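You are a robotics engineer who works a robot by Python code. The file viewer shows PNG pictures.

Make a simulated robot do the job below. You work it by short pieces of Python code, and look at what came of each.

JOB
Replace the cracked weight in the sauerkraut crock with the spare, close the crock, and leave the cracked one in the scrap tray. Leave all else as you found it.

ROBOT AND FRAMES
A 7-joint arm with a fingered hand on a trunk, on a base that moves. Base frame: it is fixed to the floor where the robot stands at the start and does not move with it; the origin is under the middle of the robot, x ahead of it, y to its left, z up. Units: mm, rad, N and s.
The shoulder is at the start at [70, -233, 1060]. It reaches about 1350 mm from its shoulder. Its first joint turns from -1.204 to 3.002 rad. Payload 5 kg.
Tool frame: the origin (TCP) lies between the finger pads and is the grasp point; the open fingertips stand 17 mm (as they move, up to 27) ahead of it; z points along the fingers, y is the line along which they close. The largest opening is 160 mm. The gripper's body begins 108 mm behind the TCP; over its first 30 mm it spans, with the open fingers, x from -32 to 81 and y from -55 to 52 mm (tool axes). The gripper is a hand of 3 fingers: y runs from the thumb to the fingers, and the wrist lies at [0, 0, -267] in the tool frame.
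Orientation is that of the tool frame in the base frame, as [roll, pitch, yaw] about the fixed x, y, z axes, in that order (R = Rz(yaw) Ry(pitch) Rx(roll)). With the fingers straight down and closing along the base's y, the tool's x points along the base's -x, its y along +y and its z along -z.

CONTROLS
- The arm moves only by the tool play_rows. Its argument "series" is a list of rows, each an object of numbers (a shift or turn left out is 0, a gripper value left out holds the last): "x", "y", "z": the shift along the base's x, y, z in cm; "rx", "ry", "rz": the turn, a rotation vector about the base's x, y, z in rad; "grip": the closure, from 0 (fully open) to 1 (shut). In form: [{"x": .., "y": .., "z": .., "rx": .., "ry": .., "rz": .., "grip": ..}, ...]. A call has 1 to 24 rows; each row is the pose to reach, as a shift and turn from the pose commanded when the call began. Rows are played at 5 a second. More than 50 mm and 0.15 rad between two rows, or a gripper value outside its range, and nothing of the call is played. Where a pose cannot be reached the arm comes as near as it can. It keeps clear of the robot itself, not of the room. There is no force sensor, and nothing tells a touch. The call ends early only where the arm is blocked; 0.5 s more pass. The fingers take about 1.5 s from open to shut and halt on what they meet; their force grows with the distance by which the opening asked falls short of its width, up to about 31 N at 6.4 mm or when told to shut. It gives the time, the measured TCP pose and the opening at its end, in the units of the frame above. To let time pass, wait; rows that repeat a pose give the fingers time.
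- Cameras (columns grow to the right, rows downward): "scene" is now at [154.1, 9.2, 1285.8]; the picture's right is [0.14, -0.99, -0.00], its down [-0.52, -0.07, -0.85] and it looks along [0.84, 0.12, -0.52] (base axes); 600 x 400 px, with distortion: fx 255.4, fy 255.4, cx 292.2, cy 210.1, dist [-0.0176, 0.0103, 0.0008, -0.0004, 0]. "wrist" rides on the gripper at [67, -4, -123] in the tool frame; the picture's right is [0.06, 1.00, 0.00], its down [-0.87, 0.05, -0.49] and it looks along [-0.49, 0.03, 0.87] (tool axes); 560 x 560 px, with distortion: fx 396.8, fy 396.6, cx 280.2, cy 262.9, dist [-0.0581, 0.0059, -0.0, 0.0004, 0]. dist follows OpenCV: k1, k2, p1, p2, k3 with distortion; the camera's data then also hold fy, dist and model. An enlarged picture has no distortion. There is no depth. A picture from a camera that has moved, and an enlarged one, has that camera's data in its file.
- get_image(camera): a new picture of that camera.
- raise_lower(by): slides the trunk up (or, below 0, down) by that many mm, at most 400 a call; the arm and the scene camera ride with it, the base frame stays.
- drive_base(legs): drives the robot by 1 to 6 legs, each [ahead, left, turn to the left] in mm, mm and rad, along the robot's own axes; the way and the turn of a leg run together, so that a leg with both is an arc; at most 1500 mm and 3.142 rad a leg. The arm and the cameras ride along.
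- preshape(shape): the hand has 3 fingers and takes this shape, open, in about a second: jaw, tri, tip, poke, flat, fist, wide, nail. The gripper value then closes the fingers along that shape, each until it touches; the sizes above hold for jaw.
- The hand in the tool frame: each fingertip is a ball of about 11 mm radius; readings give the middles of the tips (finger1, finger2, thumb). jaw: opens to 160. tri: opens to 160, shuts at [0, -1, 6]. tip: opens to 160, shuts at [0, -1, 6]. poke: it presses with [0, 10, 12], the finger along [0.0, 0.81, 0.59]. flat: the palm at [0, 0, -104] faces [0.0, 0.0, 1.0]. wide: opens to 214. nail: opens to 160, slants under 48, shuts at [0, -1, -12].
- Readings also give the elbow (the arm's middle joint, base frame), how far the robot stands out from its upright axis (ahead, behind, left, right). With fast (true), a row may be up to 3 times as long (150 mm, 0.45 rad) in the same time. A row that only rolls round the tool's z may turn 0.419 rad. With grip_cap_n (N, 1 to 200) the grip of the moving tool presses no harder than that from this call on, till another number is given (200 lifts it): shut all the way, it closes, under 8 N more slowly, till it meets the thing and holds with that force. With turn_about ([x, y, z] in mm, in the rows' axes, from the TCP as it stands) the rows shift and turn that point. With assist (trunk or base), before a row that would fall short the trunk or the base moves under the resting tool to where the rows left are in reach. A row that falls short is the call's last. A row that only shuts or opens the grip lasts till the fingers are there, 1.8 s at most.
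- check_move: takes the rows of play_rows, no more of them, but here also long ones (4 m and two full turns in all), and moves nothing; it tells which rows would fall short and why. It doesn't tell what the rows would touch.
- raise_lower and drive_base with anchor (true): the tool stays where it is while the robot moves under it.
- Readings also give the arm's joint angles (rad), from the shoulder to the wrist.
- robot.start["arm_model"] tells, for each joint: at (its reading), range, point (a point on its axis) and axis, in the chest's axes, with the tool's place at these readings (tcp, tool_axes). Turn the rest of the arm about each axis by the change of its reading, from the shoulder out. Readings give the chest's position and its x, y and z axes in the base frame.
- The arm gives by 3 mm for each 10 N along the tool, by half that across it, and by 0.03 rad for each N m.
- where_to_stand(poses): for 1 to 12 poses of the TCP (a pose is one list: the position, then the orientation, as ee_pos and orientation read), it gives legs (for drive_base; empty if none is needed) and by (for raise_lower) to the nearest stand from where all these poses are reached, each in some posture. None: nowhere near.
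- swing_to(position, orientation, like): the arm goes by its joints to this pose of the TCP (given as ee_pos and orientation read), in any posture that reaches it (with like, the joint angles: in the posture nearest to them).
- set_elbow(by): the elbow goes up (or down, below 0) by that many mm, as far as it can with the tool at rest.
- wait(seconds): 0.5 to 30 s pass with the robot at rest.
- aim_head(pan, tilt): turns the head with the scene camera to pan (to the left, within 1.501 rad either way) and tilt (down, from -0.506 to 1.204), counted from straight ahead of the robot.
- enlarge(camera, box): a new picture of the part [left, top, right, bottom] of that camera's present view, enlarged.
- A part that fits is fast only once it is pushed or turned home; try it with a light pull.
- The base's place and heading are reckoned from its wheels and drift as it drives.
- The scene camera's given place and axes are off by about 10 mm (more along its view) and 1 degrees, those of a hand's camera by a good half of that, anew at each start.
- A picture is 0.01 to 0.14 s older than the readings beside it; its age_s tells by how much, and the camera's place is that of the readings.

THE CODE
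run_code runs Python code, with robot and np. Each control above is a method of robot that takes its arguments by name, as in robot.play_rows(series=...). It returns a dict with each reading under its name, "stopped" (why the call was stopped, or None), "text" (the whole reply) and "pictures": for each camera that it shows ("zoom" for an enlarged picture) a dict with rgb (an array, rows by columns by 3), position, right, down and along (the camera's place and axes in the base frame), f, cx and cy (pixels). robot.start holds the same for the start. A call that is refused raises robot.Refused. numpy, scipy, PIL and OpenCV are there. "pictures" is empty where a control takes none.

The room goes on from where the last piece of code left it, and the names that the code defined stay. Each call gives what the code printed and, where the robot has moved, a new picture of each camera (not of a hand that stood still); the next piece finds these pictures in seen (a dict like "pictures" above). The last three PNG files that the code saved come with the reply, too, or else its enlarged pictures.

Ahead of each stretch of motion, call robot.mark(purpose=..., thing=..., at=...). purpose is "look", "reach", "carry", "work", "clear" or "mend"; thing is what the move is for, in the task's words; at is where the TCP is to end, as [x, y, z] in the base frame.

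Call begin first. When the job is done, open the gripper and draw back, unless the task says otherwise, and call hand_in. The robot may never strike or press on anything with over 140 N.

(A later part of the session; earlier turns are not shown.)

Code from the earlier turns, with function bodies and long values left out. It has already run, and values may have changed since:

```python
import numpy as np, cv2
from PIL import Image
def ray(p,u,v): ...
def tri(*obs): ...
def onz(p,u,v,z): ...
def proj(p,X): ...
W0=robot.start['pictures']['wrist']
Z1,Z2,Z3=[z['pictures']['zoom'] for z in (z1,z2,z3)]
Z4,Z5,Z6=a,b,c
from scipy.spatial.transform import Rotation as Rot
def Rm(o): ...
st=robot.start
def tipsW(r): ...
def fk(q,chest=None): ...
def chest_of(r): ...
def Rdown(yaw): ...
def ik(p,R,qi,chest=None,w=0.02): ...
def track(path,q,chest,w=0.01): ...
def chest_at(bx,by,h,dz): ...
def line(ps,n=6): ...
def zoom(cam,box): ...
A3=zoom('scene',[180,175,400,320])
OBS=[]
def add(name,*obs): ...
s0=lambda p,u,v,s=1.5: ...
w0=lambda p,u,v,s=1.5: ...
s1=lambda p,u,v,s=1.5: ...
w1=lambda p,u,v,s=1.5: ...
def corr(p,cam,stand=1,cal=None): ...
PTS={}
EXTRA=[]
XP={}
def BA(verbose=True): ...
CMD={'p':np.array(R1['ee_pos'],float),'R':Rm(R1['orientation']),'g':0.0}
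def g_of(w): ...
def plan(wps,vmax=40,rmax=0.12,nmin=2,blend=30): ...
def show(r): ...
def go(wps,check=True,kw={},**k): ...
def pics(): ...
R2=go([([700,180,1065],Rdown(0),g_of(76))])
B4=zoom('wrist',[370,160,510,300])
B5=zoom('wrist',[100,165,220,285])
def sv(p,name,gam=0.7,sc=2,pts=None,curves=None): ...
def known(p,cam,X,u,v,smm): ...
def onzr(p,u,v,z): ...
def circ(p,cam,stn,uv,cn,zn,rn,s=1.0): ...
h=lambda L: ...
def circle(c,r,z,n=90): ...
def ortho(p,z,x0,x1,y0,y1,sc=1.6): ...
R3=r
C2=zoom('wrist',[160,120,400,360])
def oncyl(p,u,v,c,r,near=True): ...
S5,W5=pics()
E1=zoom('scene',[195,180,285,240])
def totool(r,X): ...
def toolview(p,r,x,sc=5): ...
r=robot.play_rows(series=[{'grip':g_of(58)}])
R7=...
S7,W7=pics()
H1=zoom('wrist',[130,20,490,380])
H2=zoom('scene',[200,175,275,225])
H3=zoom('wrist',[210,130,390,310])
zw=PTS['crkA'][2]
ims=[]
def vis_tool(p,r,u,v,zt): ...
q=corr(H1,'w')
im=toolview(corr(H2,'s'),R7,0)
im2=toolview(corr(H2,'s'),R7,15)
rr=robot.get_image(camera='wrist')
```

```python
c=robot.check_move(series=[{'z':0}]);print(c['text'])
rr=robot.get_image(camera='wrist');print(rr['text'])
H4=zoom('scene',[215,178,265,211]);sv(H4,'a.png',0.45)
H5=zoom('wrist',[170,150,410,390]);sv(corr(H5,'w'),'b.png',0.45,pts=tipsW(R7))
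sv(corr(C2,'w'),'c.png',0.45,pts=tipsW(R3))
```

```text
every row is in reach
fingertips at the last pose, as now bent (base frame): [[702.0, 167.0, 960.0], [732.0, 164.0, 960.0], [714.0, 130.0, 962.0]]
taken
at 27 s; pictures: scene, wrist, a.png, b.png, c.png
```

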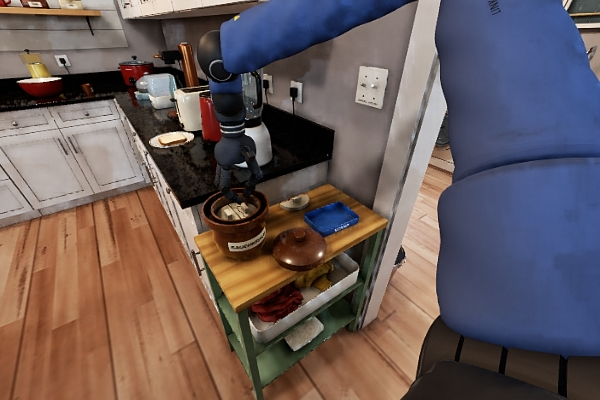

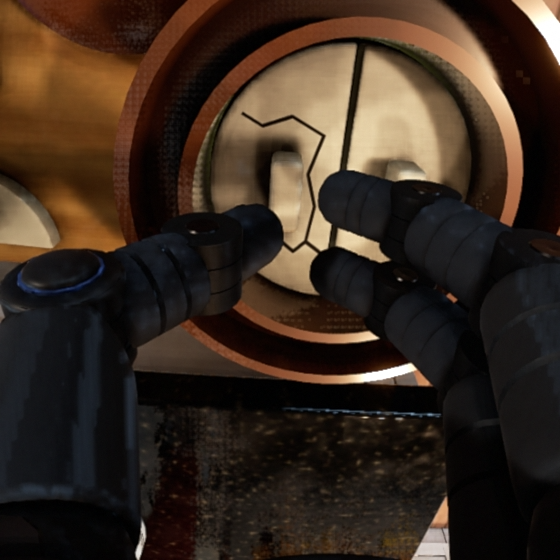

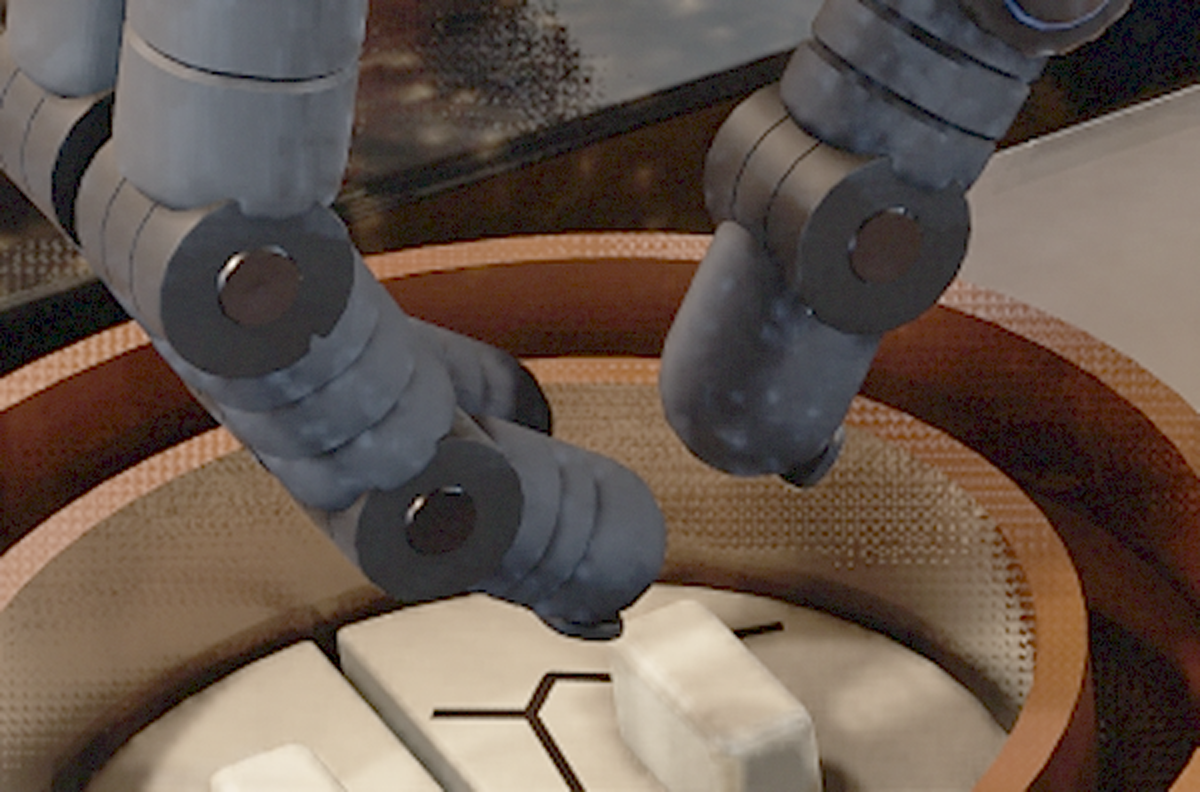

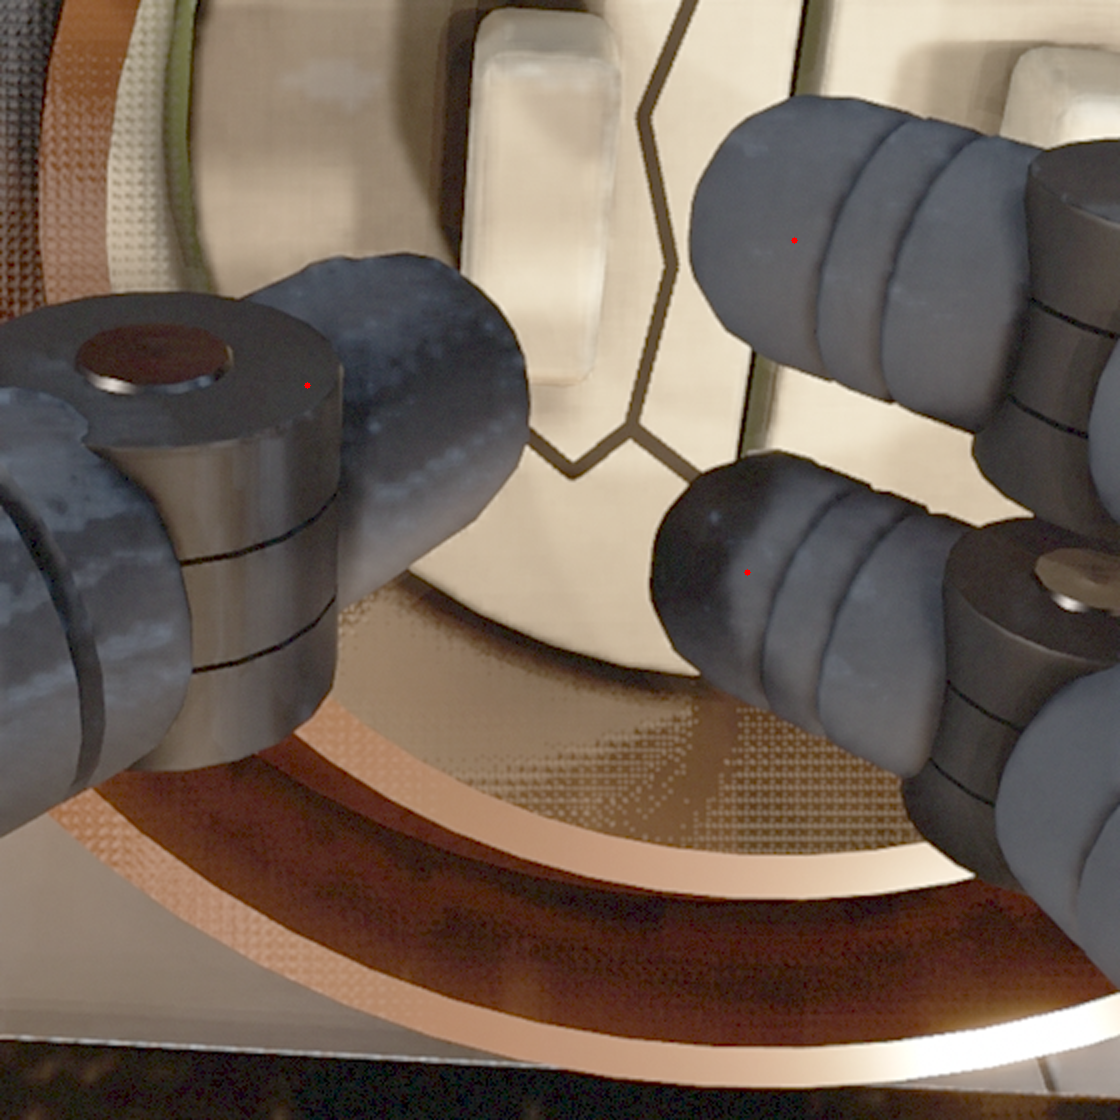

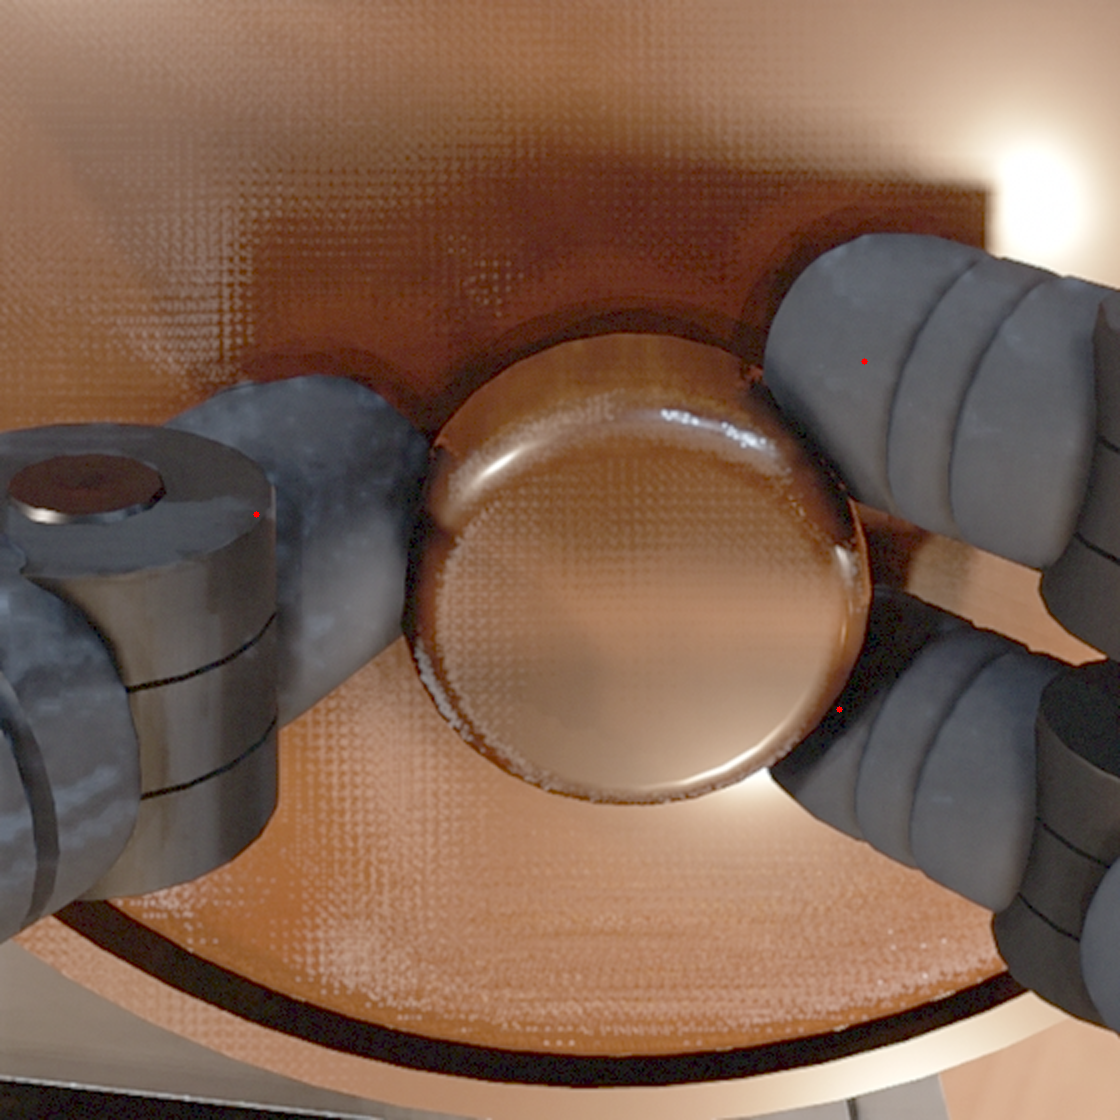

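```python
R8=go([([717.2,145.0,944],Rdown(-0.07),g_of(27.5)),([717.1,145.4,923.6],None,None)],vmax=10,blend=4)
S8,W8=pics()
I1=zoom('wrist',[130,20,490,380]);I2=zoom('scene',[208,185,268,225])
sv(I1,'a.png',0.5);sv(I2,'b.png',0.5)
```

```text
stopped None t 28.7 pos [715.4, 148.3, 928.0] ori [-3.134, 0.003, 3.068] w 26.4 
 tips [[14.1, 24.1, 6.6], [-15.3, 24.9, 5.9], [-0.5, -22.3, 3.5]] q [-0.749, 2.41, 0.63, 1.939, -1.073, 0.417, 1.103] elbow [384.7, -82.6, 1456.1] base [-1.6, 511.7, -0.003]
at 29 s; pictures: scene, wrist, a.png, b.png
```

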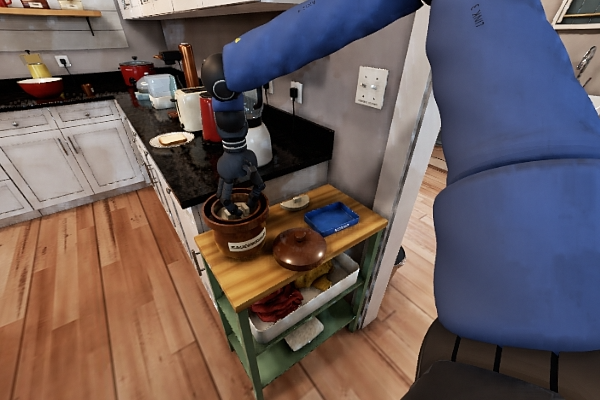

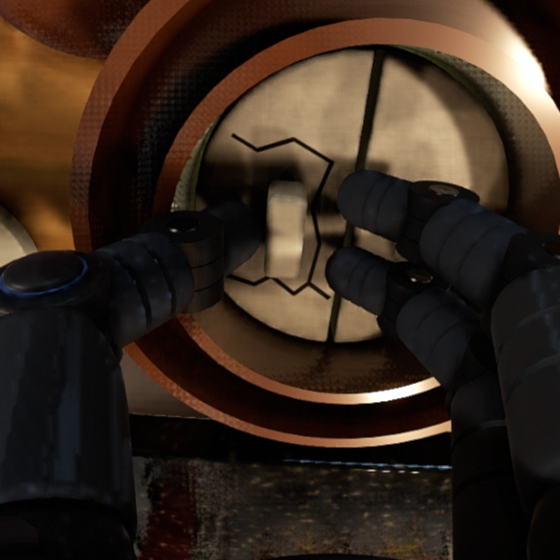

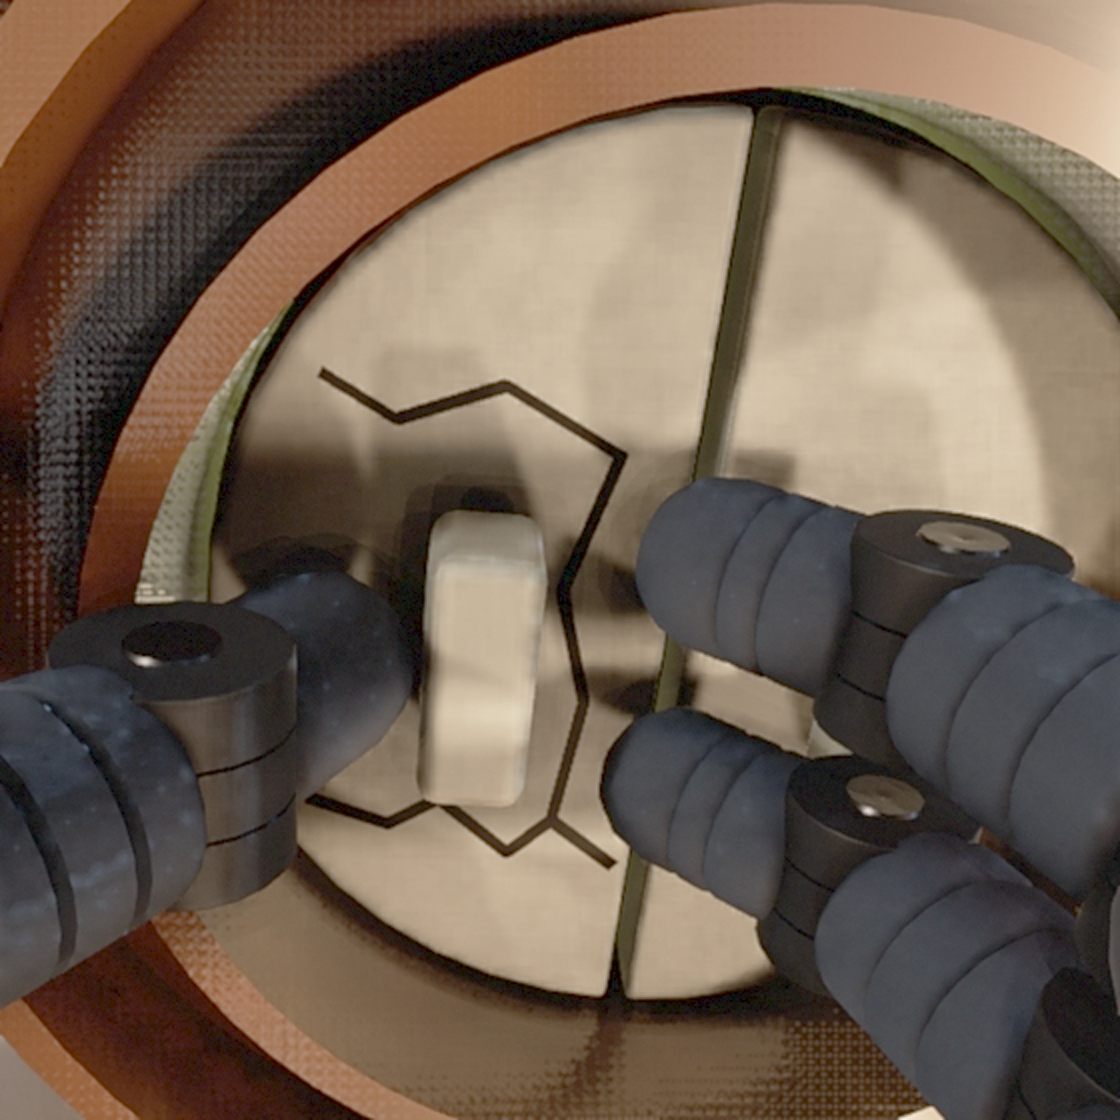

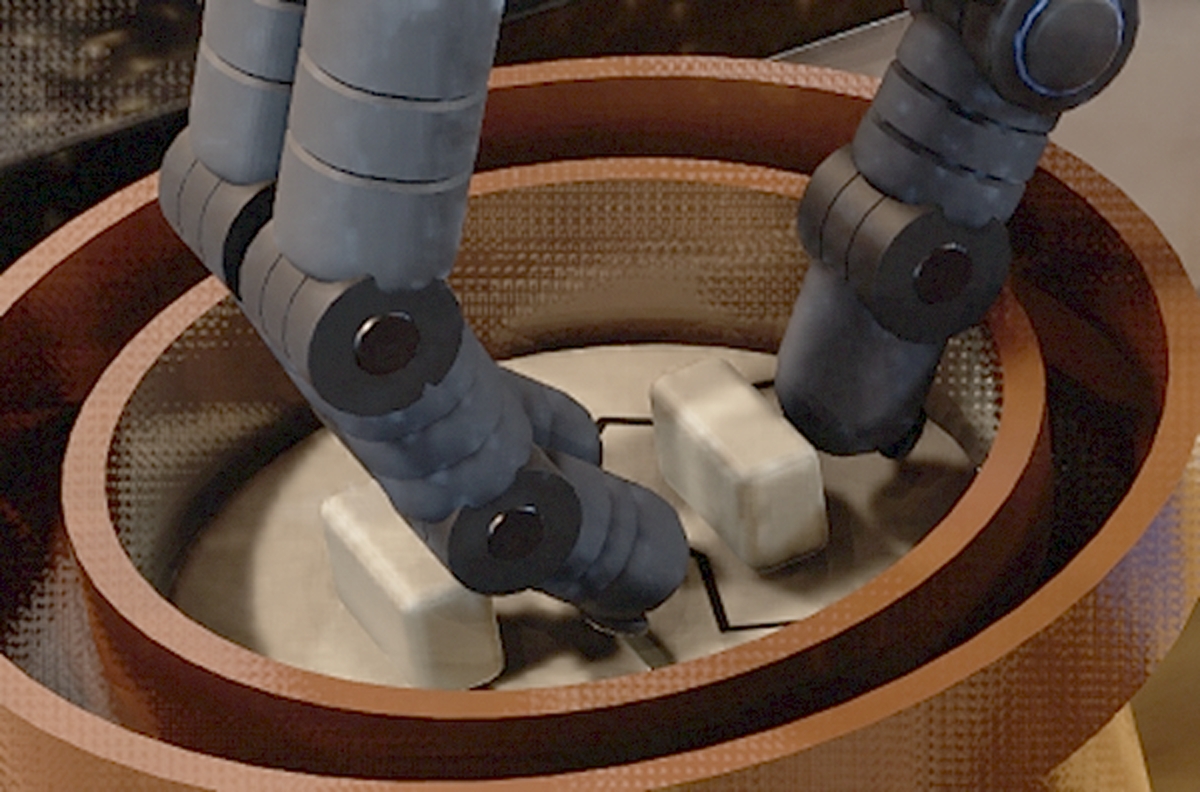

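```python
q=corr(I1,'w')
for n,uv in (('crkA',(276,410)),('crkB',(311,228)),('crkC',(291,349)),('crkD',(282,298))): print(n,onzr(q,*uv,905.7).round(1),PTS[n].round(1))
cc=np.array([XP['cx'],XP['cy']])
cv=[circle(cc,XP['ro'],XP['zr']),circle(cc,XP['ri'],XP['zr']),circle(cc,XP['rio'],XP['zi']),circle(cc,XP['rii'],XP['zi'])]
sv(corr(W8,'w'),'a.png',0.5,curves=cv);sv(corr(I2,'s'),'b.png',0.5,curves=cv,pts=[PTS[k] for k in('crkA','crkB','crkC','crkD')])
for nm,a,b in [('f1 dist',(258,265),(482,268)),('th dist',(471,137),(86,319))]:
    X,e=tri((corr(I2,'s'),*a),(corr(I1,'w'),*b));print(nm,X,totool(R8,X),e)
```

```text
crkA [748.6 156.2 905.7] [747.5 157.5 905.9]
crkB [693.9 163.4 905.7] [693.6 164.5 905.8]
crkC [728.1 159.8 905.7] [728.8 161.1 905.7]
crkD [712.8 156.8 905.7] [712.  157.6 905.7]
f1 dist [692.8 194.7 939.2] [ 25.9  44.5 -11.6] [0.4, 0.4]
th dist [701.1 115.6 945.6] [ 11.8 -33.8 -17.4] [0.8, 0.8]
at 29 s; pictures: a.png, b.png
```

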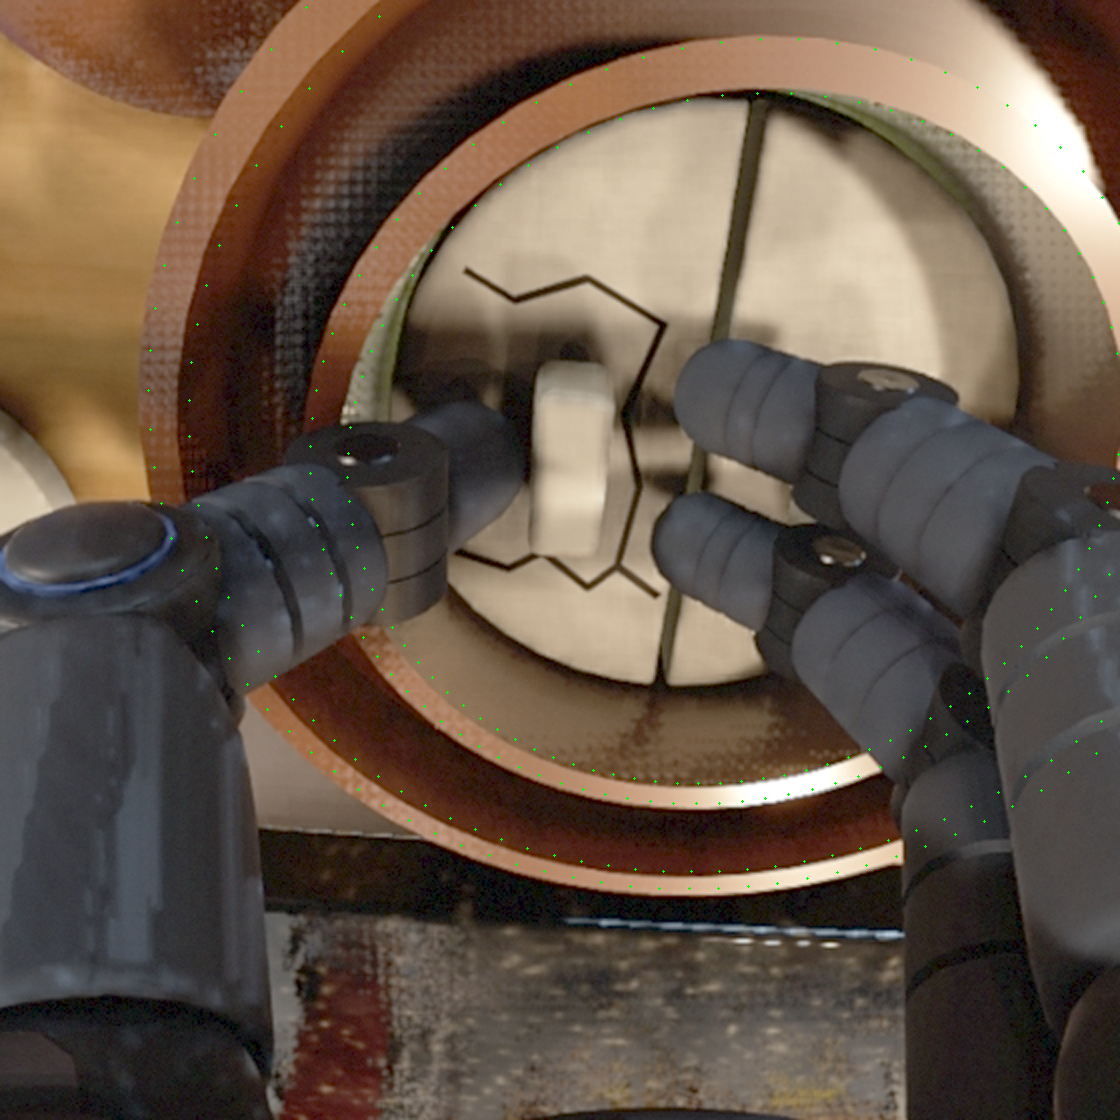

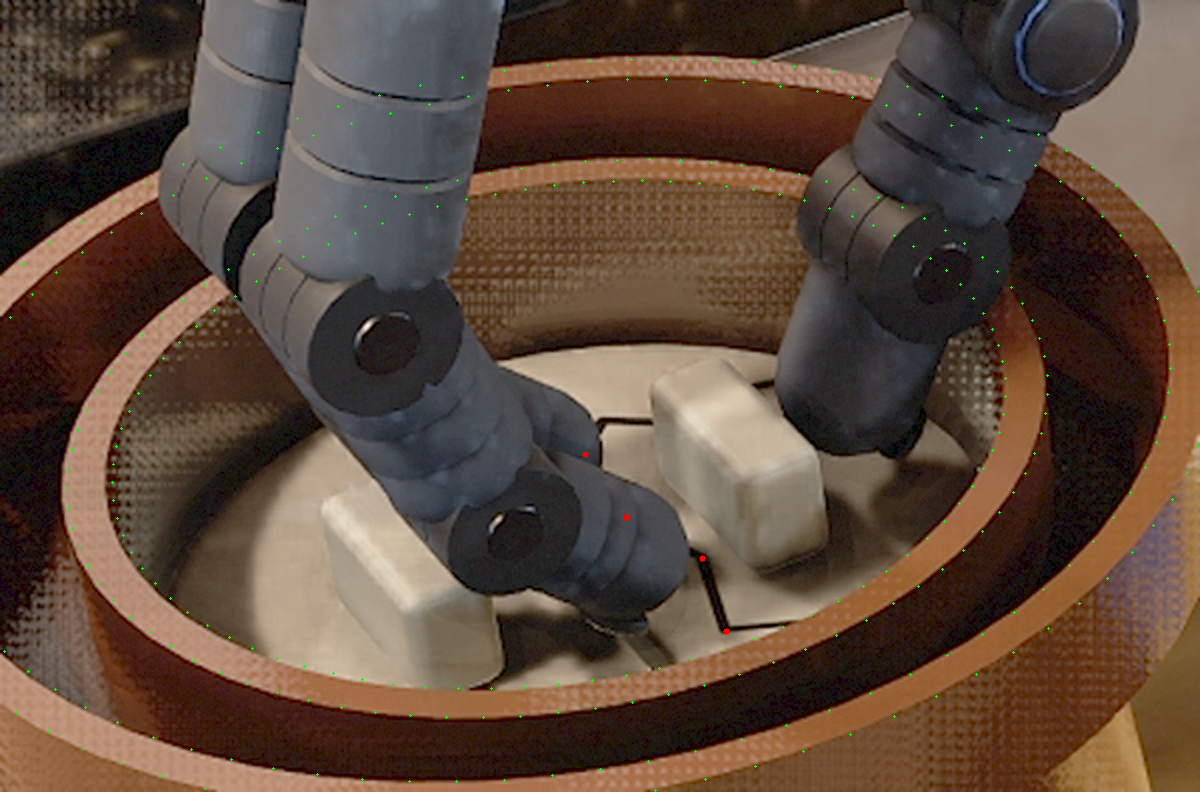

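```python
r=robot.play_rows(series=[{'y':0.03,'grip':g_of(17)},{'y':0.03,'grip':1.0},{'y':0.03,'grip':1.0}]);CMD['g']=1.0;CMD['p']=CMD['p']+[0,0.3,0];show(r);R9=r
S9,W9=pics()
J1=zoom('wrist',[130,20,490,380]);J2=zoom('scene',[208,185,268,225])
sv(J1,'a.png',0.5);sv(J2,'b.png',0.5)
```

```text
stopped None t 29.9 pos [715.4, 146.0, 925.4] ori [3.137, 0.0, 3.067] w 16.1 
 tips [[15.4, 15.8, 5.1], [-14.5, 15.5, 5.3], [0.3, -15.1, 3.1]] q [-0.75, 2.402, 0.63, 1.943, -1.066, 0.415, 1.103] elbow [386.0, -85.3, 1455.0] base [1.7, 511.3, -0.005]
at 30 s; pictures: scene, wrist, a.png, b.png
```

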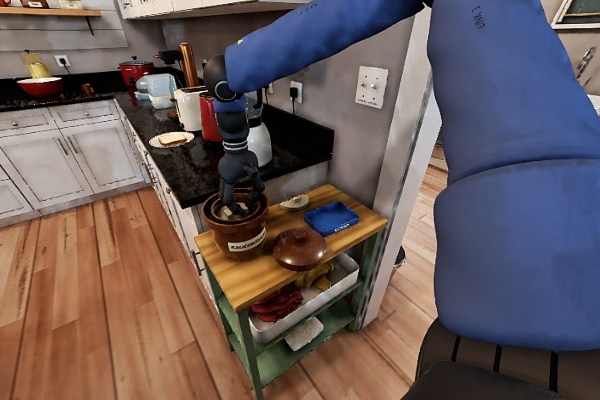

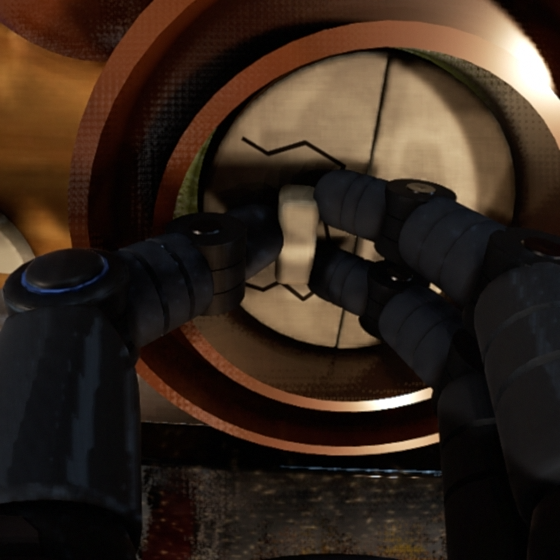

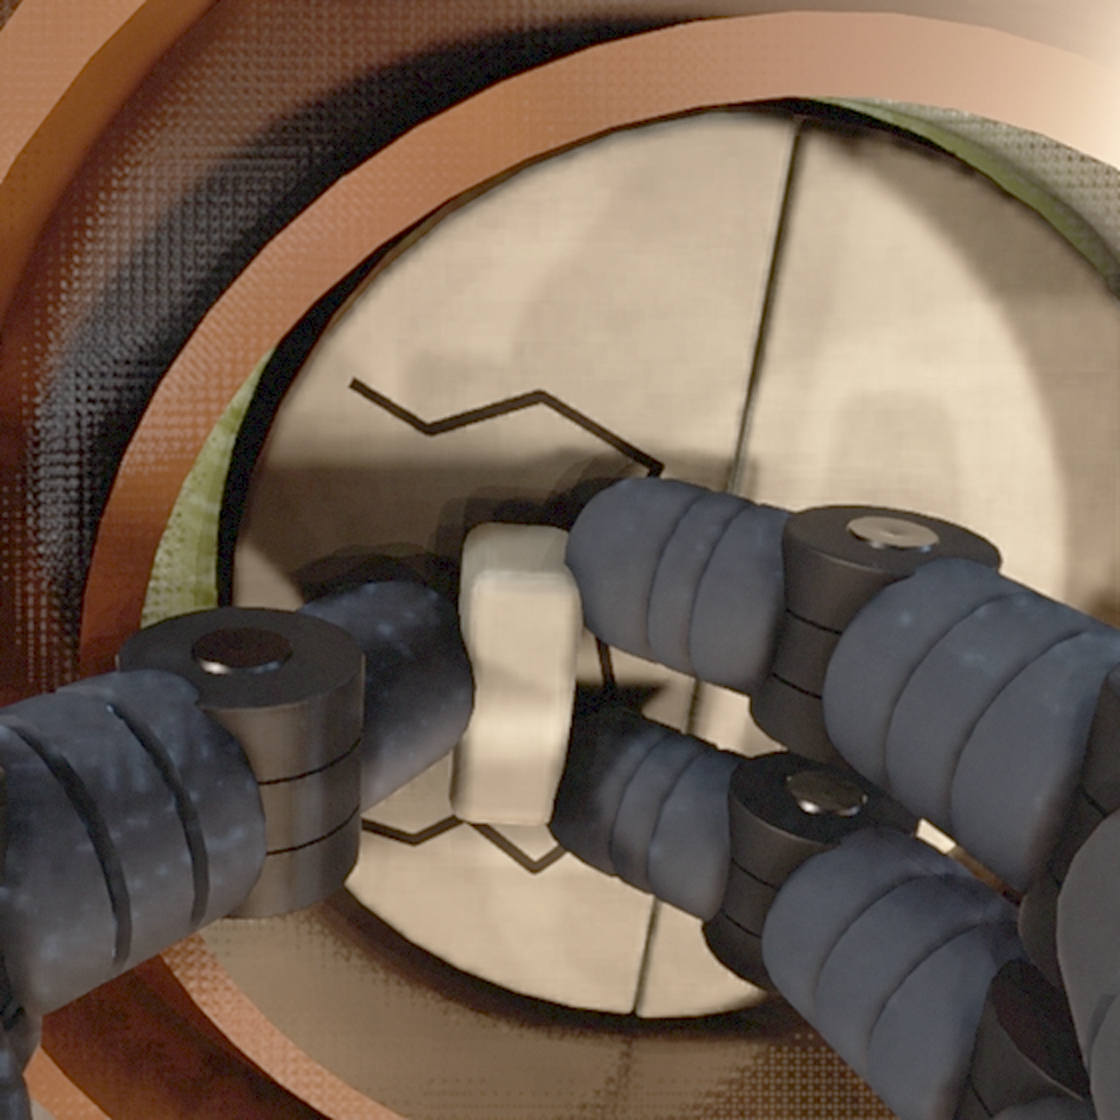

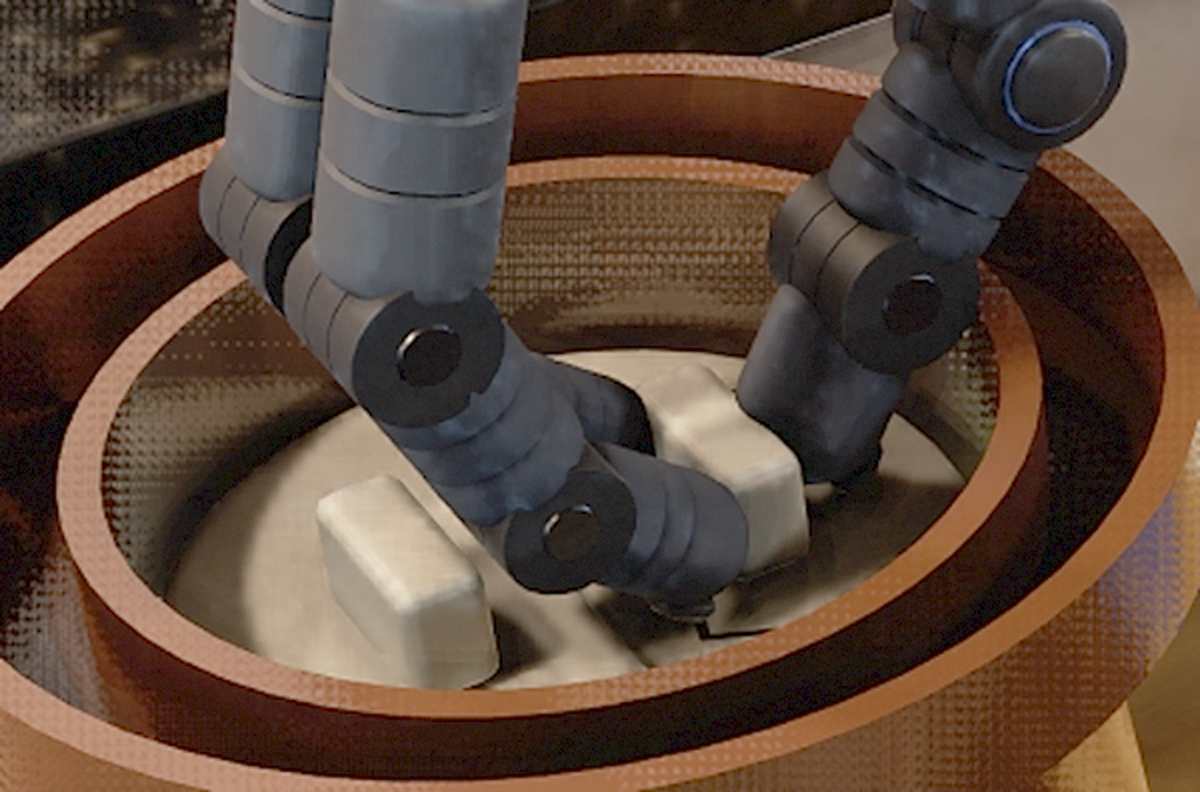

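```python
print(R9['chest position'],R9['chest axes'],R8['chest position'],R8['chest axes'])
robot.mark(purpose='carry',thing='cracked weight',at=[612,-140,822])
R10=go([([717.2,144.3,932],None,None),([717.2,144.3,1000],None,None)],vmax=14,blend=4)
S10,W10=pics()
K1=zoom('scene',[195,160,285,235]);sv(K1,'a.png',0.6)
```

```text
[4.3, 504.1, 1160.2] [[1.0, -0.0024, -0.004], [0.0024, 1.0, 0.0046], [0.004, -0.0046, 1.0]] [2.5, 506.3, 1159.6] [[1.0, -0.0023, -0.0034], [0.0023, 1.0, 0.0038], [0.0034, -0.0038, 1.0]]
stopped None t 32.4 pos [717.3, 144.8, 1000.9] ori [3.137, 0.0, 3.067] w 15.5 
 tips [[15.4, 15.8, 5.1], [-14.5, 15.5, 5.3], [0.3, -15.1, 3.1]] q [-0.66, 2.414, 0.654, 1.909, -1.148, 0.52, 1.061] elbow [357.1, -78.5, 1485.3] base [1.7, 511.4, -0.005]
at 32 s; pictures: scene, wrist, a.png
```

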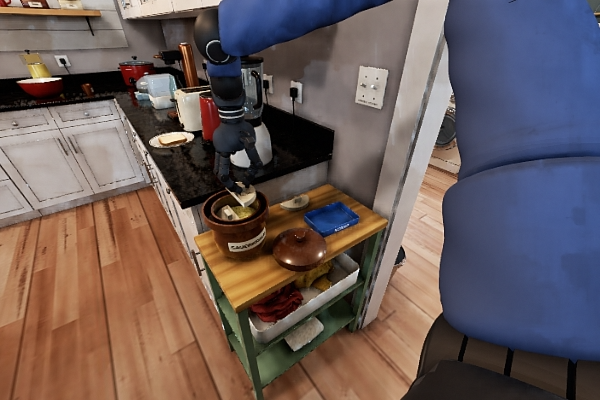

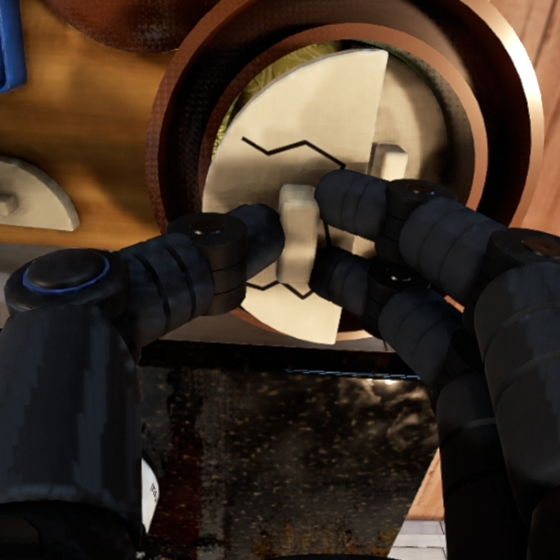

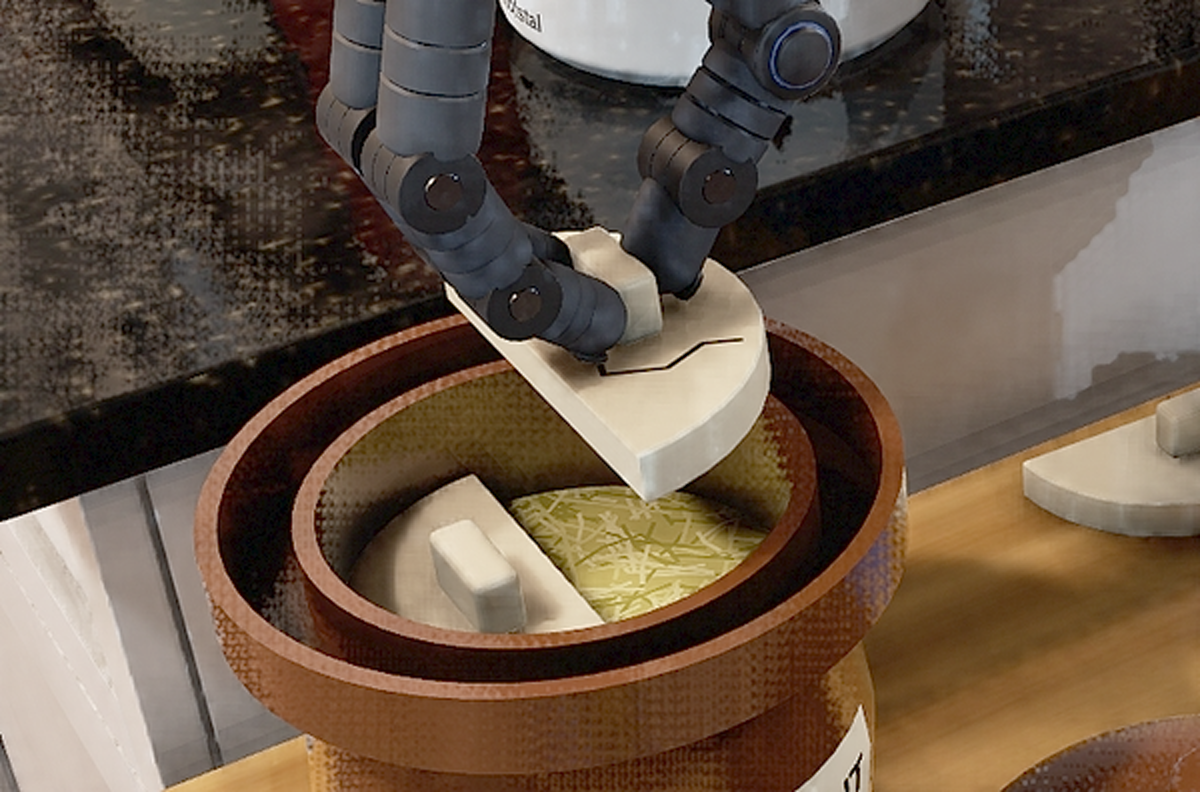

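```python
K2=zoom('wrist',[150,25,480,355])
qs,qw=corr(K1,'s'),corr(W10,'w')
for nm,a,b in [('near corner',(320,229.5),(387,51)),('crack end',(370.5,170),(242,138)),('crk2',(353,171),(268,153)),('crk3',(335,184),(304,142))]:
    X,e=tri((qs,*a),(qw,*b));print(nm,X,totool(R10,X),e)
print('far corner',totool(R10,onzr(qw,334,343,R10['ee_pos'][2]-20.5)))
print('bottom of near corner',tri((qs,324,251),(dict(position=np.array([0,0,0.]),right=np.zeros(3),down=np.zeros(3),along=np.zeros(3),f=1,cx=0,cy=0)|dict(position=tri((qs,320,229.5),(qw,387,51))[0],along=np.array([0,0,-1.])),0,0)))
sv(qs,'a.png',0.6,curves=[circle(cc,XP['ro'],XP['zr']),circle(cc,XP['rii'],XP['zi'])])
im,f=ortho(corr(Z4,'w',0),808,520,720,-260,-20,2.5);im2,f=ortho(corr(A3,'s',1),808,520,720,-260,-20,2.5);Image.fromarray(np.hstack([im,im2])).save('b.png')
```

```text
near corner [655.7 179.4 981.4] [64.  29.8 19.6] [0.5, 0.5]
crack end [683.4 130.7 983.9] [ 32.8 -16.7  16.9] [0.3, 0.3]
crk2 [688.3 139.3 984.4] [28.5 -7.7 16.5] [0.9, 0.9]
crk3 [684.9 152.5 983.3] [32.9  5.2 17.6] [0.6, 0.6]
far corner [-62.8  29.5  20.6]
bottom of near corner (array([655.5, 178.9, 967.7]), [0.5, 0.5])
at 32 s; pictures: a.png, b.png
```

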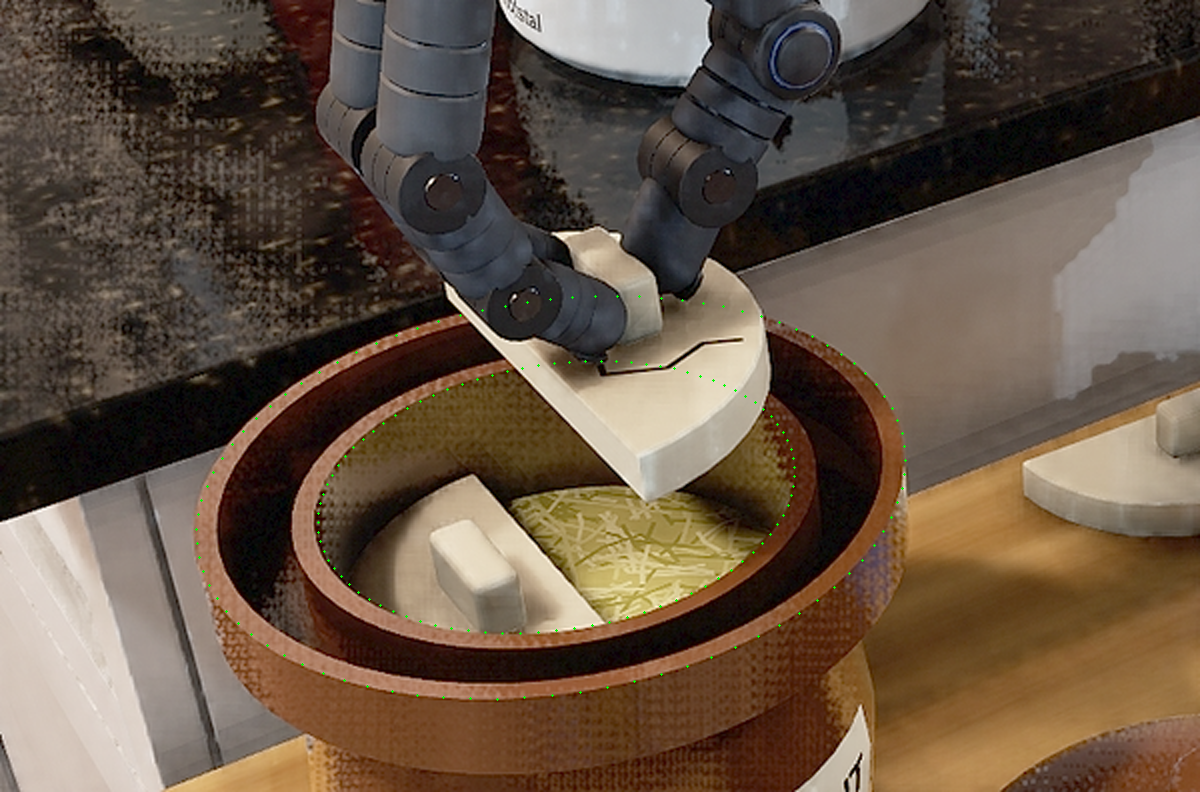

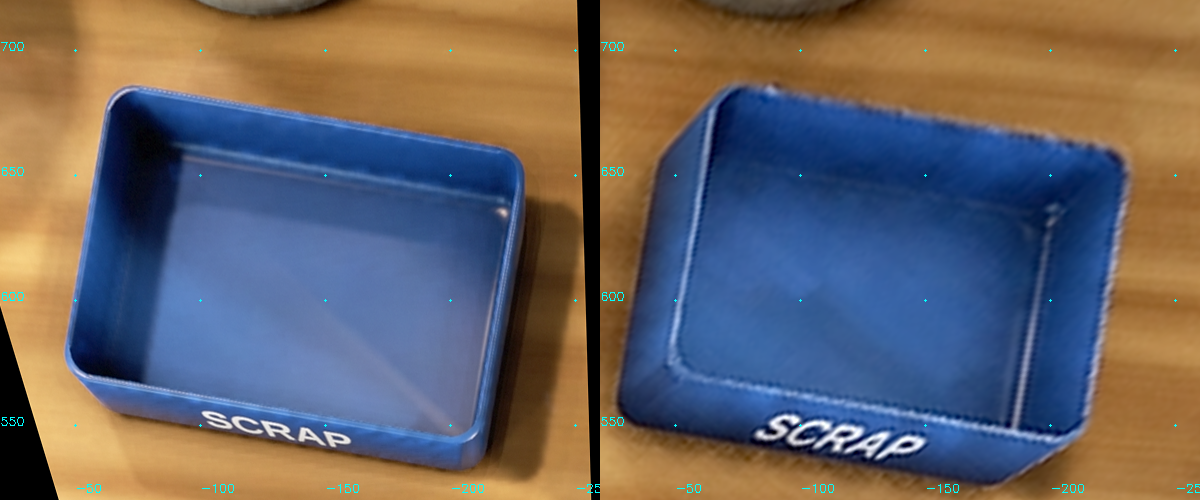

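```python
rows,end=plan([([672,5,1000],Rdown(-0.85),None),([616,-138,905],Rdown(-1.728),None),([616,-138,815],None,None)],vmax=32,rmax=0.13,blend=30)
print(len(rows))
o=track([(CMD['p']+10*np.array([r['x'],r['y'],r['z']]),Rot.from_rotvec([r['rx'],r['ry'],r['rz']]).as_matrix()@CMD['R']) for r in rows],np.array(R10['joint angles']),chest_of(R10))
print([el.round(0).tolist() for _,_,el in o[::4]])
R11=go([([672,5,1000],Rdown(-0.85),None),([616,-138,905],Rdown(-1.728),None),([616,-138,815],None,None)],vmax=32,rmax=0.13,blend=30)
S11,W11=pics()
L1=zoom('scene',[275,175,375,245]);sv(L1,'a.png',0.6)
```

```text
18
[[360.0, -88.0, 1480.0], [310.0, -142.0, 1453.0], [262.0, -193.0, 1409.0], [218.0, -235.0, 1347.0], [219.0, -249.0, 1303.0]]
stopped None t 36.3 pos [613.1, -137.9, 818.3] ori [-3.139, 0.004, 1.416] w 14.8 
 tips [[15.4, 15.8, 5.1], [-14.5, 15.5, 5.3], [0.3, -15.1, 3.1]] q [-0.546, 2.014, 0.229, 1.864, -1.122, 0.25, 2.248] elbow [225.9, -227.7, 1353.0] base [1.7, 511.4, -0.005]
at 36 s; pictures: scene, wrist, a.png
```

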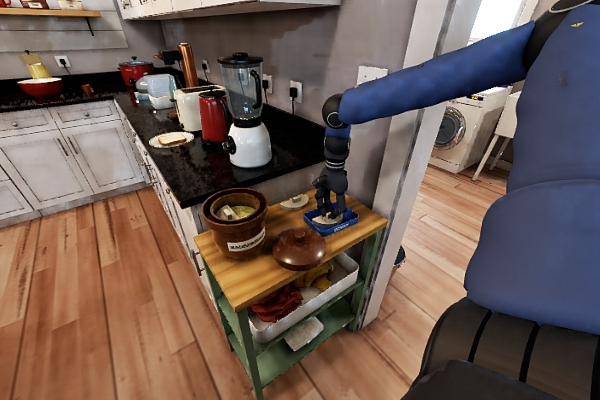

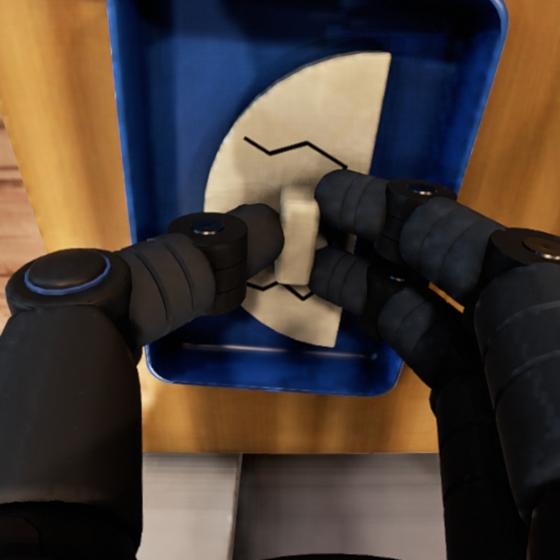

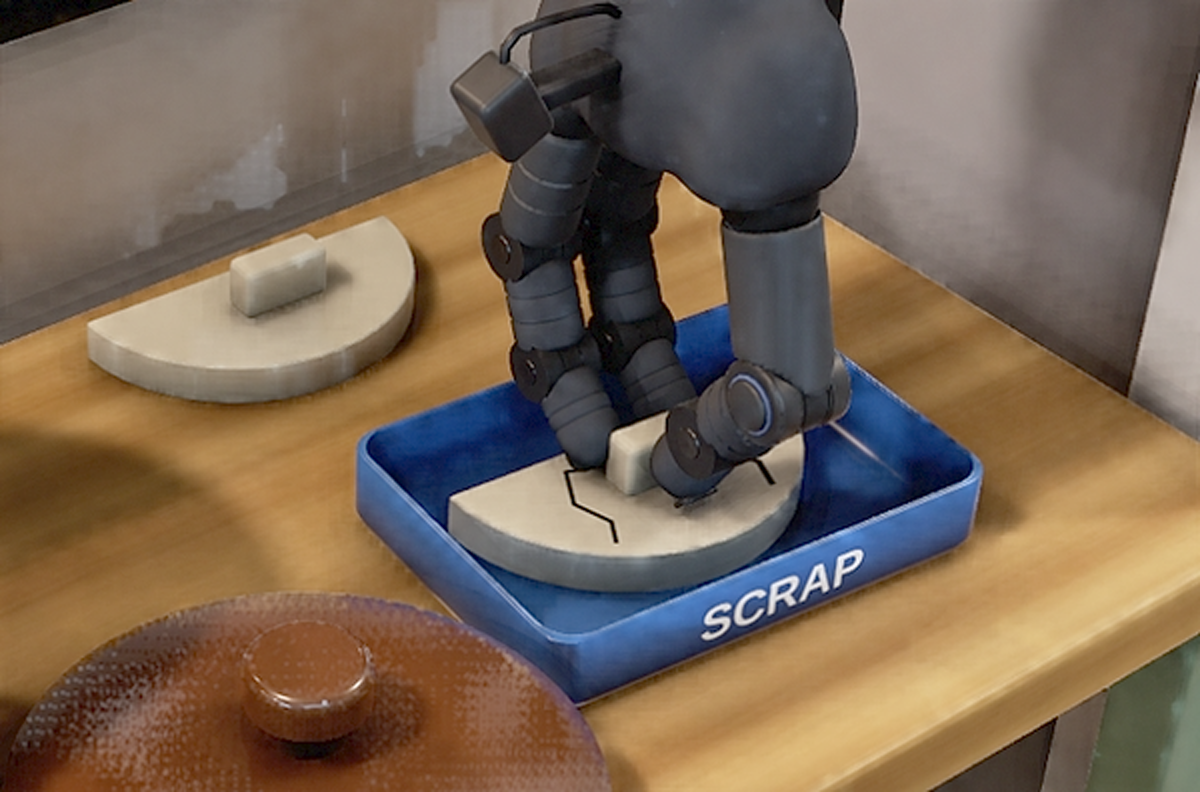

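```python
add('spL',s1(L1,44,161.5));add('spR',s1(L1,192.5,108.5))
add('trc1',s1(L1,308,271),w1(W11,244,138,0.7));add('trc2',s1(L1,224.5,249),w1(W11,391,53,0.7));add('trc3',s1(L1,387,241.5),w1(W11,246,284,1.5))
OBS[:]=[o for o in OBS if o[0]!='trc3']
BA()
for p,stn,L in ((W5,1,[(272,453),(447,468)]),(W7,1,[(285,410),(440,414)]),(W0,0,[(305,503),(480,513)])):
    print([onzr(corr(p,'w',stn),u,v,PTS['ctrT'][2]).round(0) for u,v in L])
zs=PTS['spL'][2]
row=[]
for pp,cam,stn in ((L1,'s',1),(Z3,'w',0),(Z5,'s',0)):
    im,f=ortho(corr(pp,cam,stn),zs+19.5,740,820,-160,-70,4.4);row.append(im)
row2=[]
for pp,cam,stn in ((L1,'s',1),(Z3,'w',0),(Z5,'s',0)):
    im,f=ortho(corr(pp,cam,stn),zs,740,820,-160,-70,4.4);row2.append(im)
Image.fromarray(np.vstack([np.hstack(row),np.hstack(row2)])).save('a.png')
```

```text
cost 35.6 n 206
s [-0.9772  2.6326 10.0368 -0.0039  0.0084  0.0099] +- [3.5721 2.5151 1.8091 0.0026 0.0042 0.0026]
w [-2.1976  3.5892 -1.6594 -0.0121 -0.0091 -0.0078] +- [0.9312 0.8785 1.8655 0.0019 0.0016 0.0014]
o [ 0.4999 -9.899   0.0009] +- [1.1642 2.9136 0.0037]
crk1 [742.7 120.6 907.1] +- [1.4 1.1 2.2] [[0.0, 1.0], [0.0, 0.0], [-0.0, -0.0]]
crk2 [754.8 166.5 907.1] +- [1.3 1.1 2.1] [[1.0, 0.0], [0.0, 1.0], [1.0, 1.0]]
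crkA [746.4 157.2 907.3] +- [1.2 1.  2.2] [[-1.0, -0.0], [-2.0, 1.0], [-2.0, 1.0]]
crkB [692.5 164.2 907.2] +- [1.  1.  2.2] [[-0.0, 0.0], [0.0, 0.0], [0.0, 1.0]]
crkC [727.7 160.8 907.1] +- [1.1 1.  2.2] [[-0.0, 0.0], [0.0, -1.0], [-1.0, 1.0]]
crkD [710.9 157.3 907.1] +- [1.  1.  2.2] [[-0.0, -0.0], [-1.0, -0.0], [-1.0, -0.0]]
ctrT [881.7 284.6 910.1] +- [3.  1.7 3.2] [[1.0, -0.0], [1.0, -1.0], [1.0, 3.0], [-0.0, 0.0]]
cwF [780.2 166.  906.6] +- [1.6 1.2 2.2] [[2.0, -1.0], [1.0, 0.0]]
knob [716.7 174.1 989.7] +- [1.2 1.1 2.4] [[-4.0, 2.0], [1.0, 3.0], [-1.0, 1.0], [5.0, -0.0], [-9.0, -1.0]]
labSB [665.7 238.7 833. ] +- [2.8 1.5 3.7] [[2.0, 0.0], [2.0, -1.0]]
labST [668.4 238.2 864.9] +- [2.5 1.3 3.2] [[-1.0, -0.0], [-1.0, 0.0]]
labTB [658.4 114.3 833.4] +- [2.8 1.5 3.5] [[3.0, -4.0], [3.0, -3.0]]
labTT [659.9 116.6 864.8] +- [2.2 1.4 3. ] [[-0.0, 1.0], [-1.0, 1.0]]
owF [780.5 169.7 906.7] +- [1.6 1.2 2.2] [[1.0, -0.0], [1.0, 0.0]]
spL [806.7 -53.4 797.5] +- [1.7 1.6 2.6] [[-3.0, -1.0], [-1.0, -0.0], [-1.0, 0.0], [-1.0, -0.0], [-1.0, -0.0]]
spR [ 790.6 -179.3  798.2] +- [2.3 2.  2.7] [[-2.0, 1.0], [-1.0, -1.0], [-1.0, -0.0], [-1.0, -1.0]]
tFR [ 812.3 -333.3  780.6] +- [4.2 3.2 3.7] [[0.0, 0.0], [1.0, -1.0]]
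tNL [525.7 305.8 780.8] +- [2.3 1.6 3.6] [[-1.0, 1.0], [1.0, -0.0], [-0.0, 1.0]]
tNR [ 478.1 -307.9  780.9] +- [2.4 2.6 3.5] [[-0.0, 3.0], [1.0, 1.0], [0.0, 2.0]]
trc1 [ 599.  -104.3  800.9] +- [0.9 1.  3.2] [[2.0, -0.0], [0.0, -0.0]]
trc2 [651.  -81.2 798.6] +- [1.3 0.9 3.7] [[1.0, 0.0], [0.0, -0.0]]
cx 718.2 +- 0.9
cy 172.6 +- 0.9
ri 90.6 +- 0.3
rii 65.6 +- 0.4
rio 72.0 +- 0.4
ro 97.0 +- 0.3
zi 936.7 +- 2.0
zr 940.5 +- 2.0
[array([865.,  52., 910.]), array([879., 233., 910.])]
[array([874., 146., 910.]), array([879., 253., 910.])]
[array([ 849., -173.,  910.]), array([862.,  50., 910.])]
at 36 s; pictures: a.png
```

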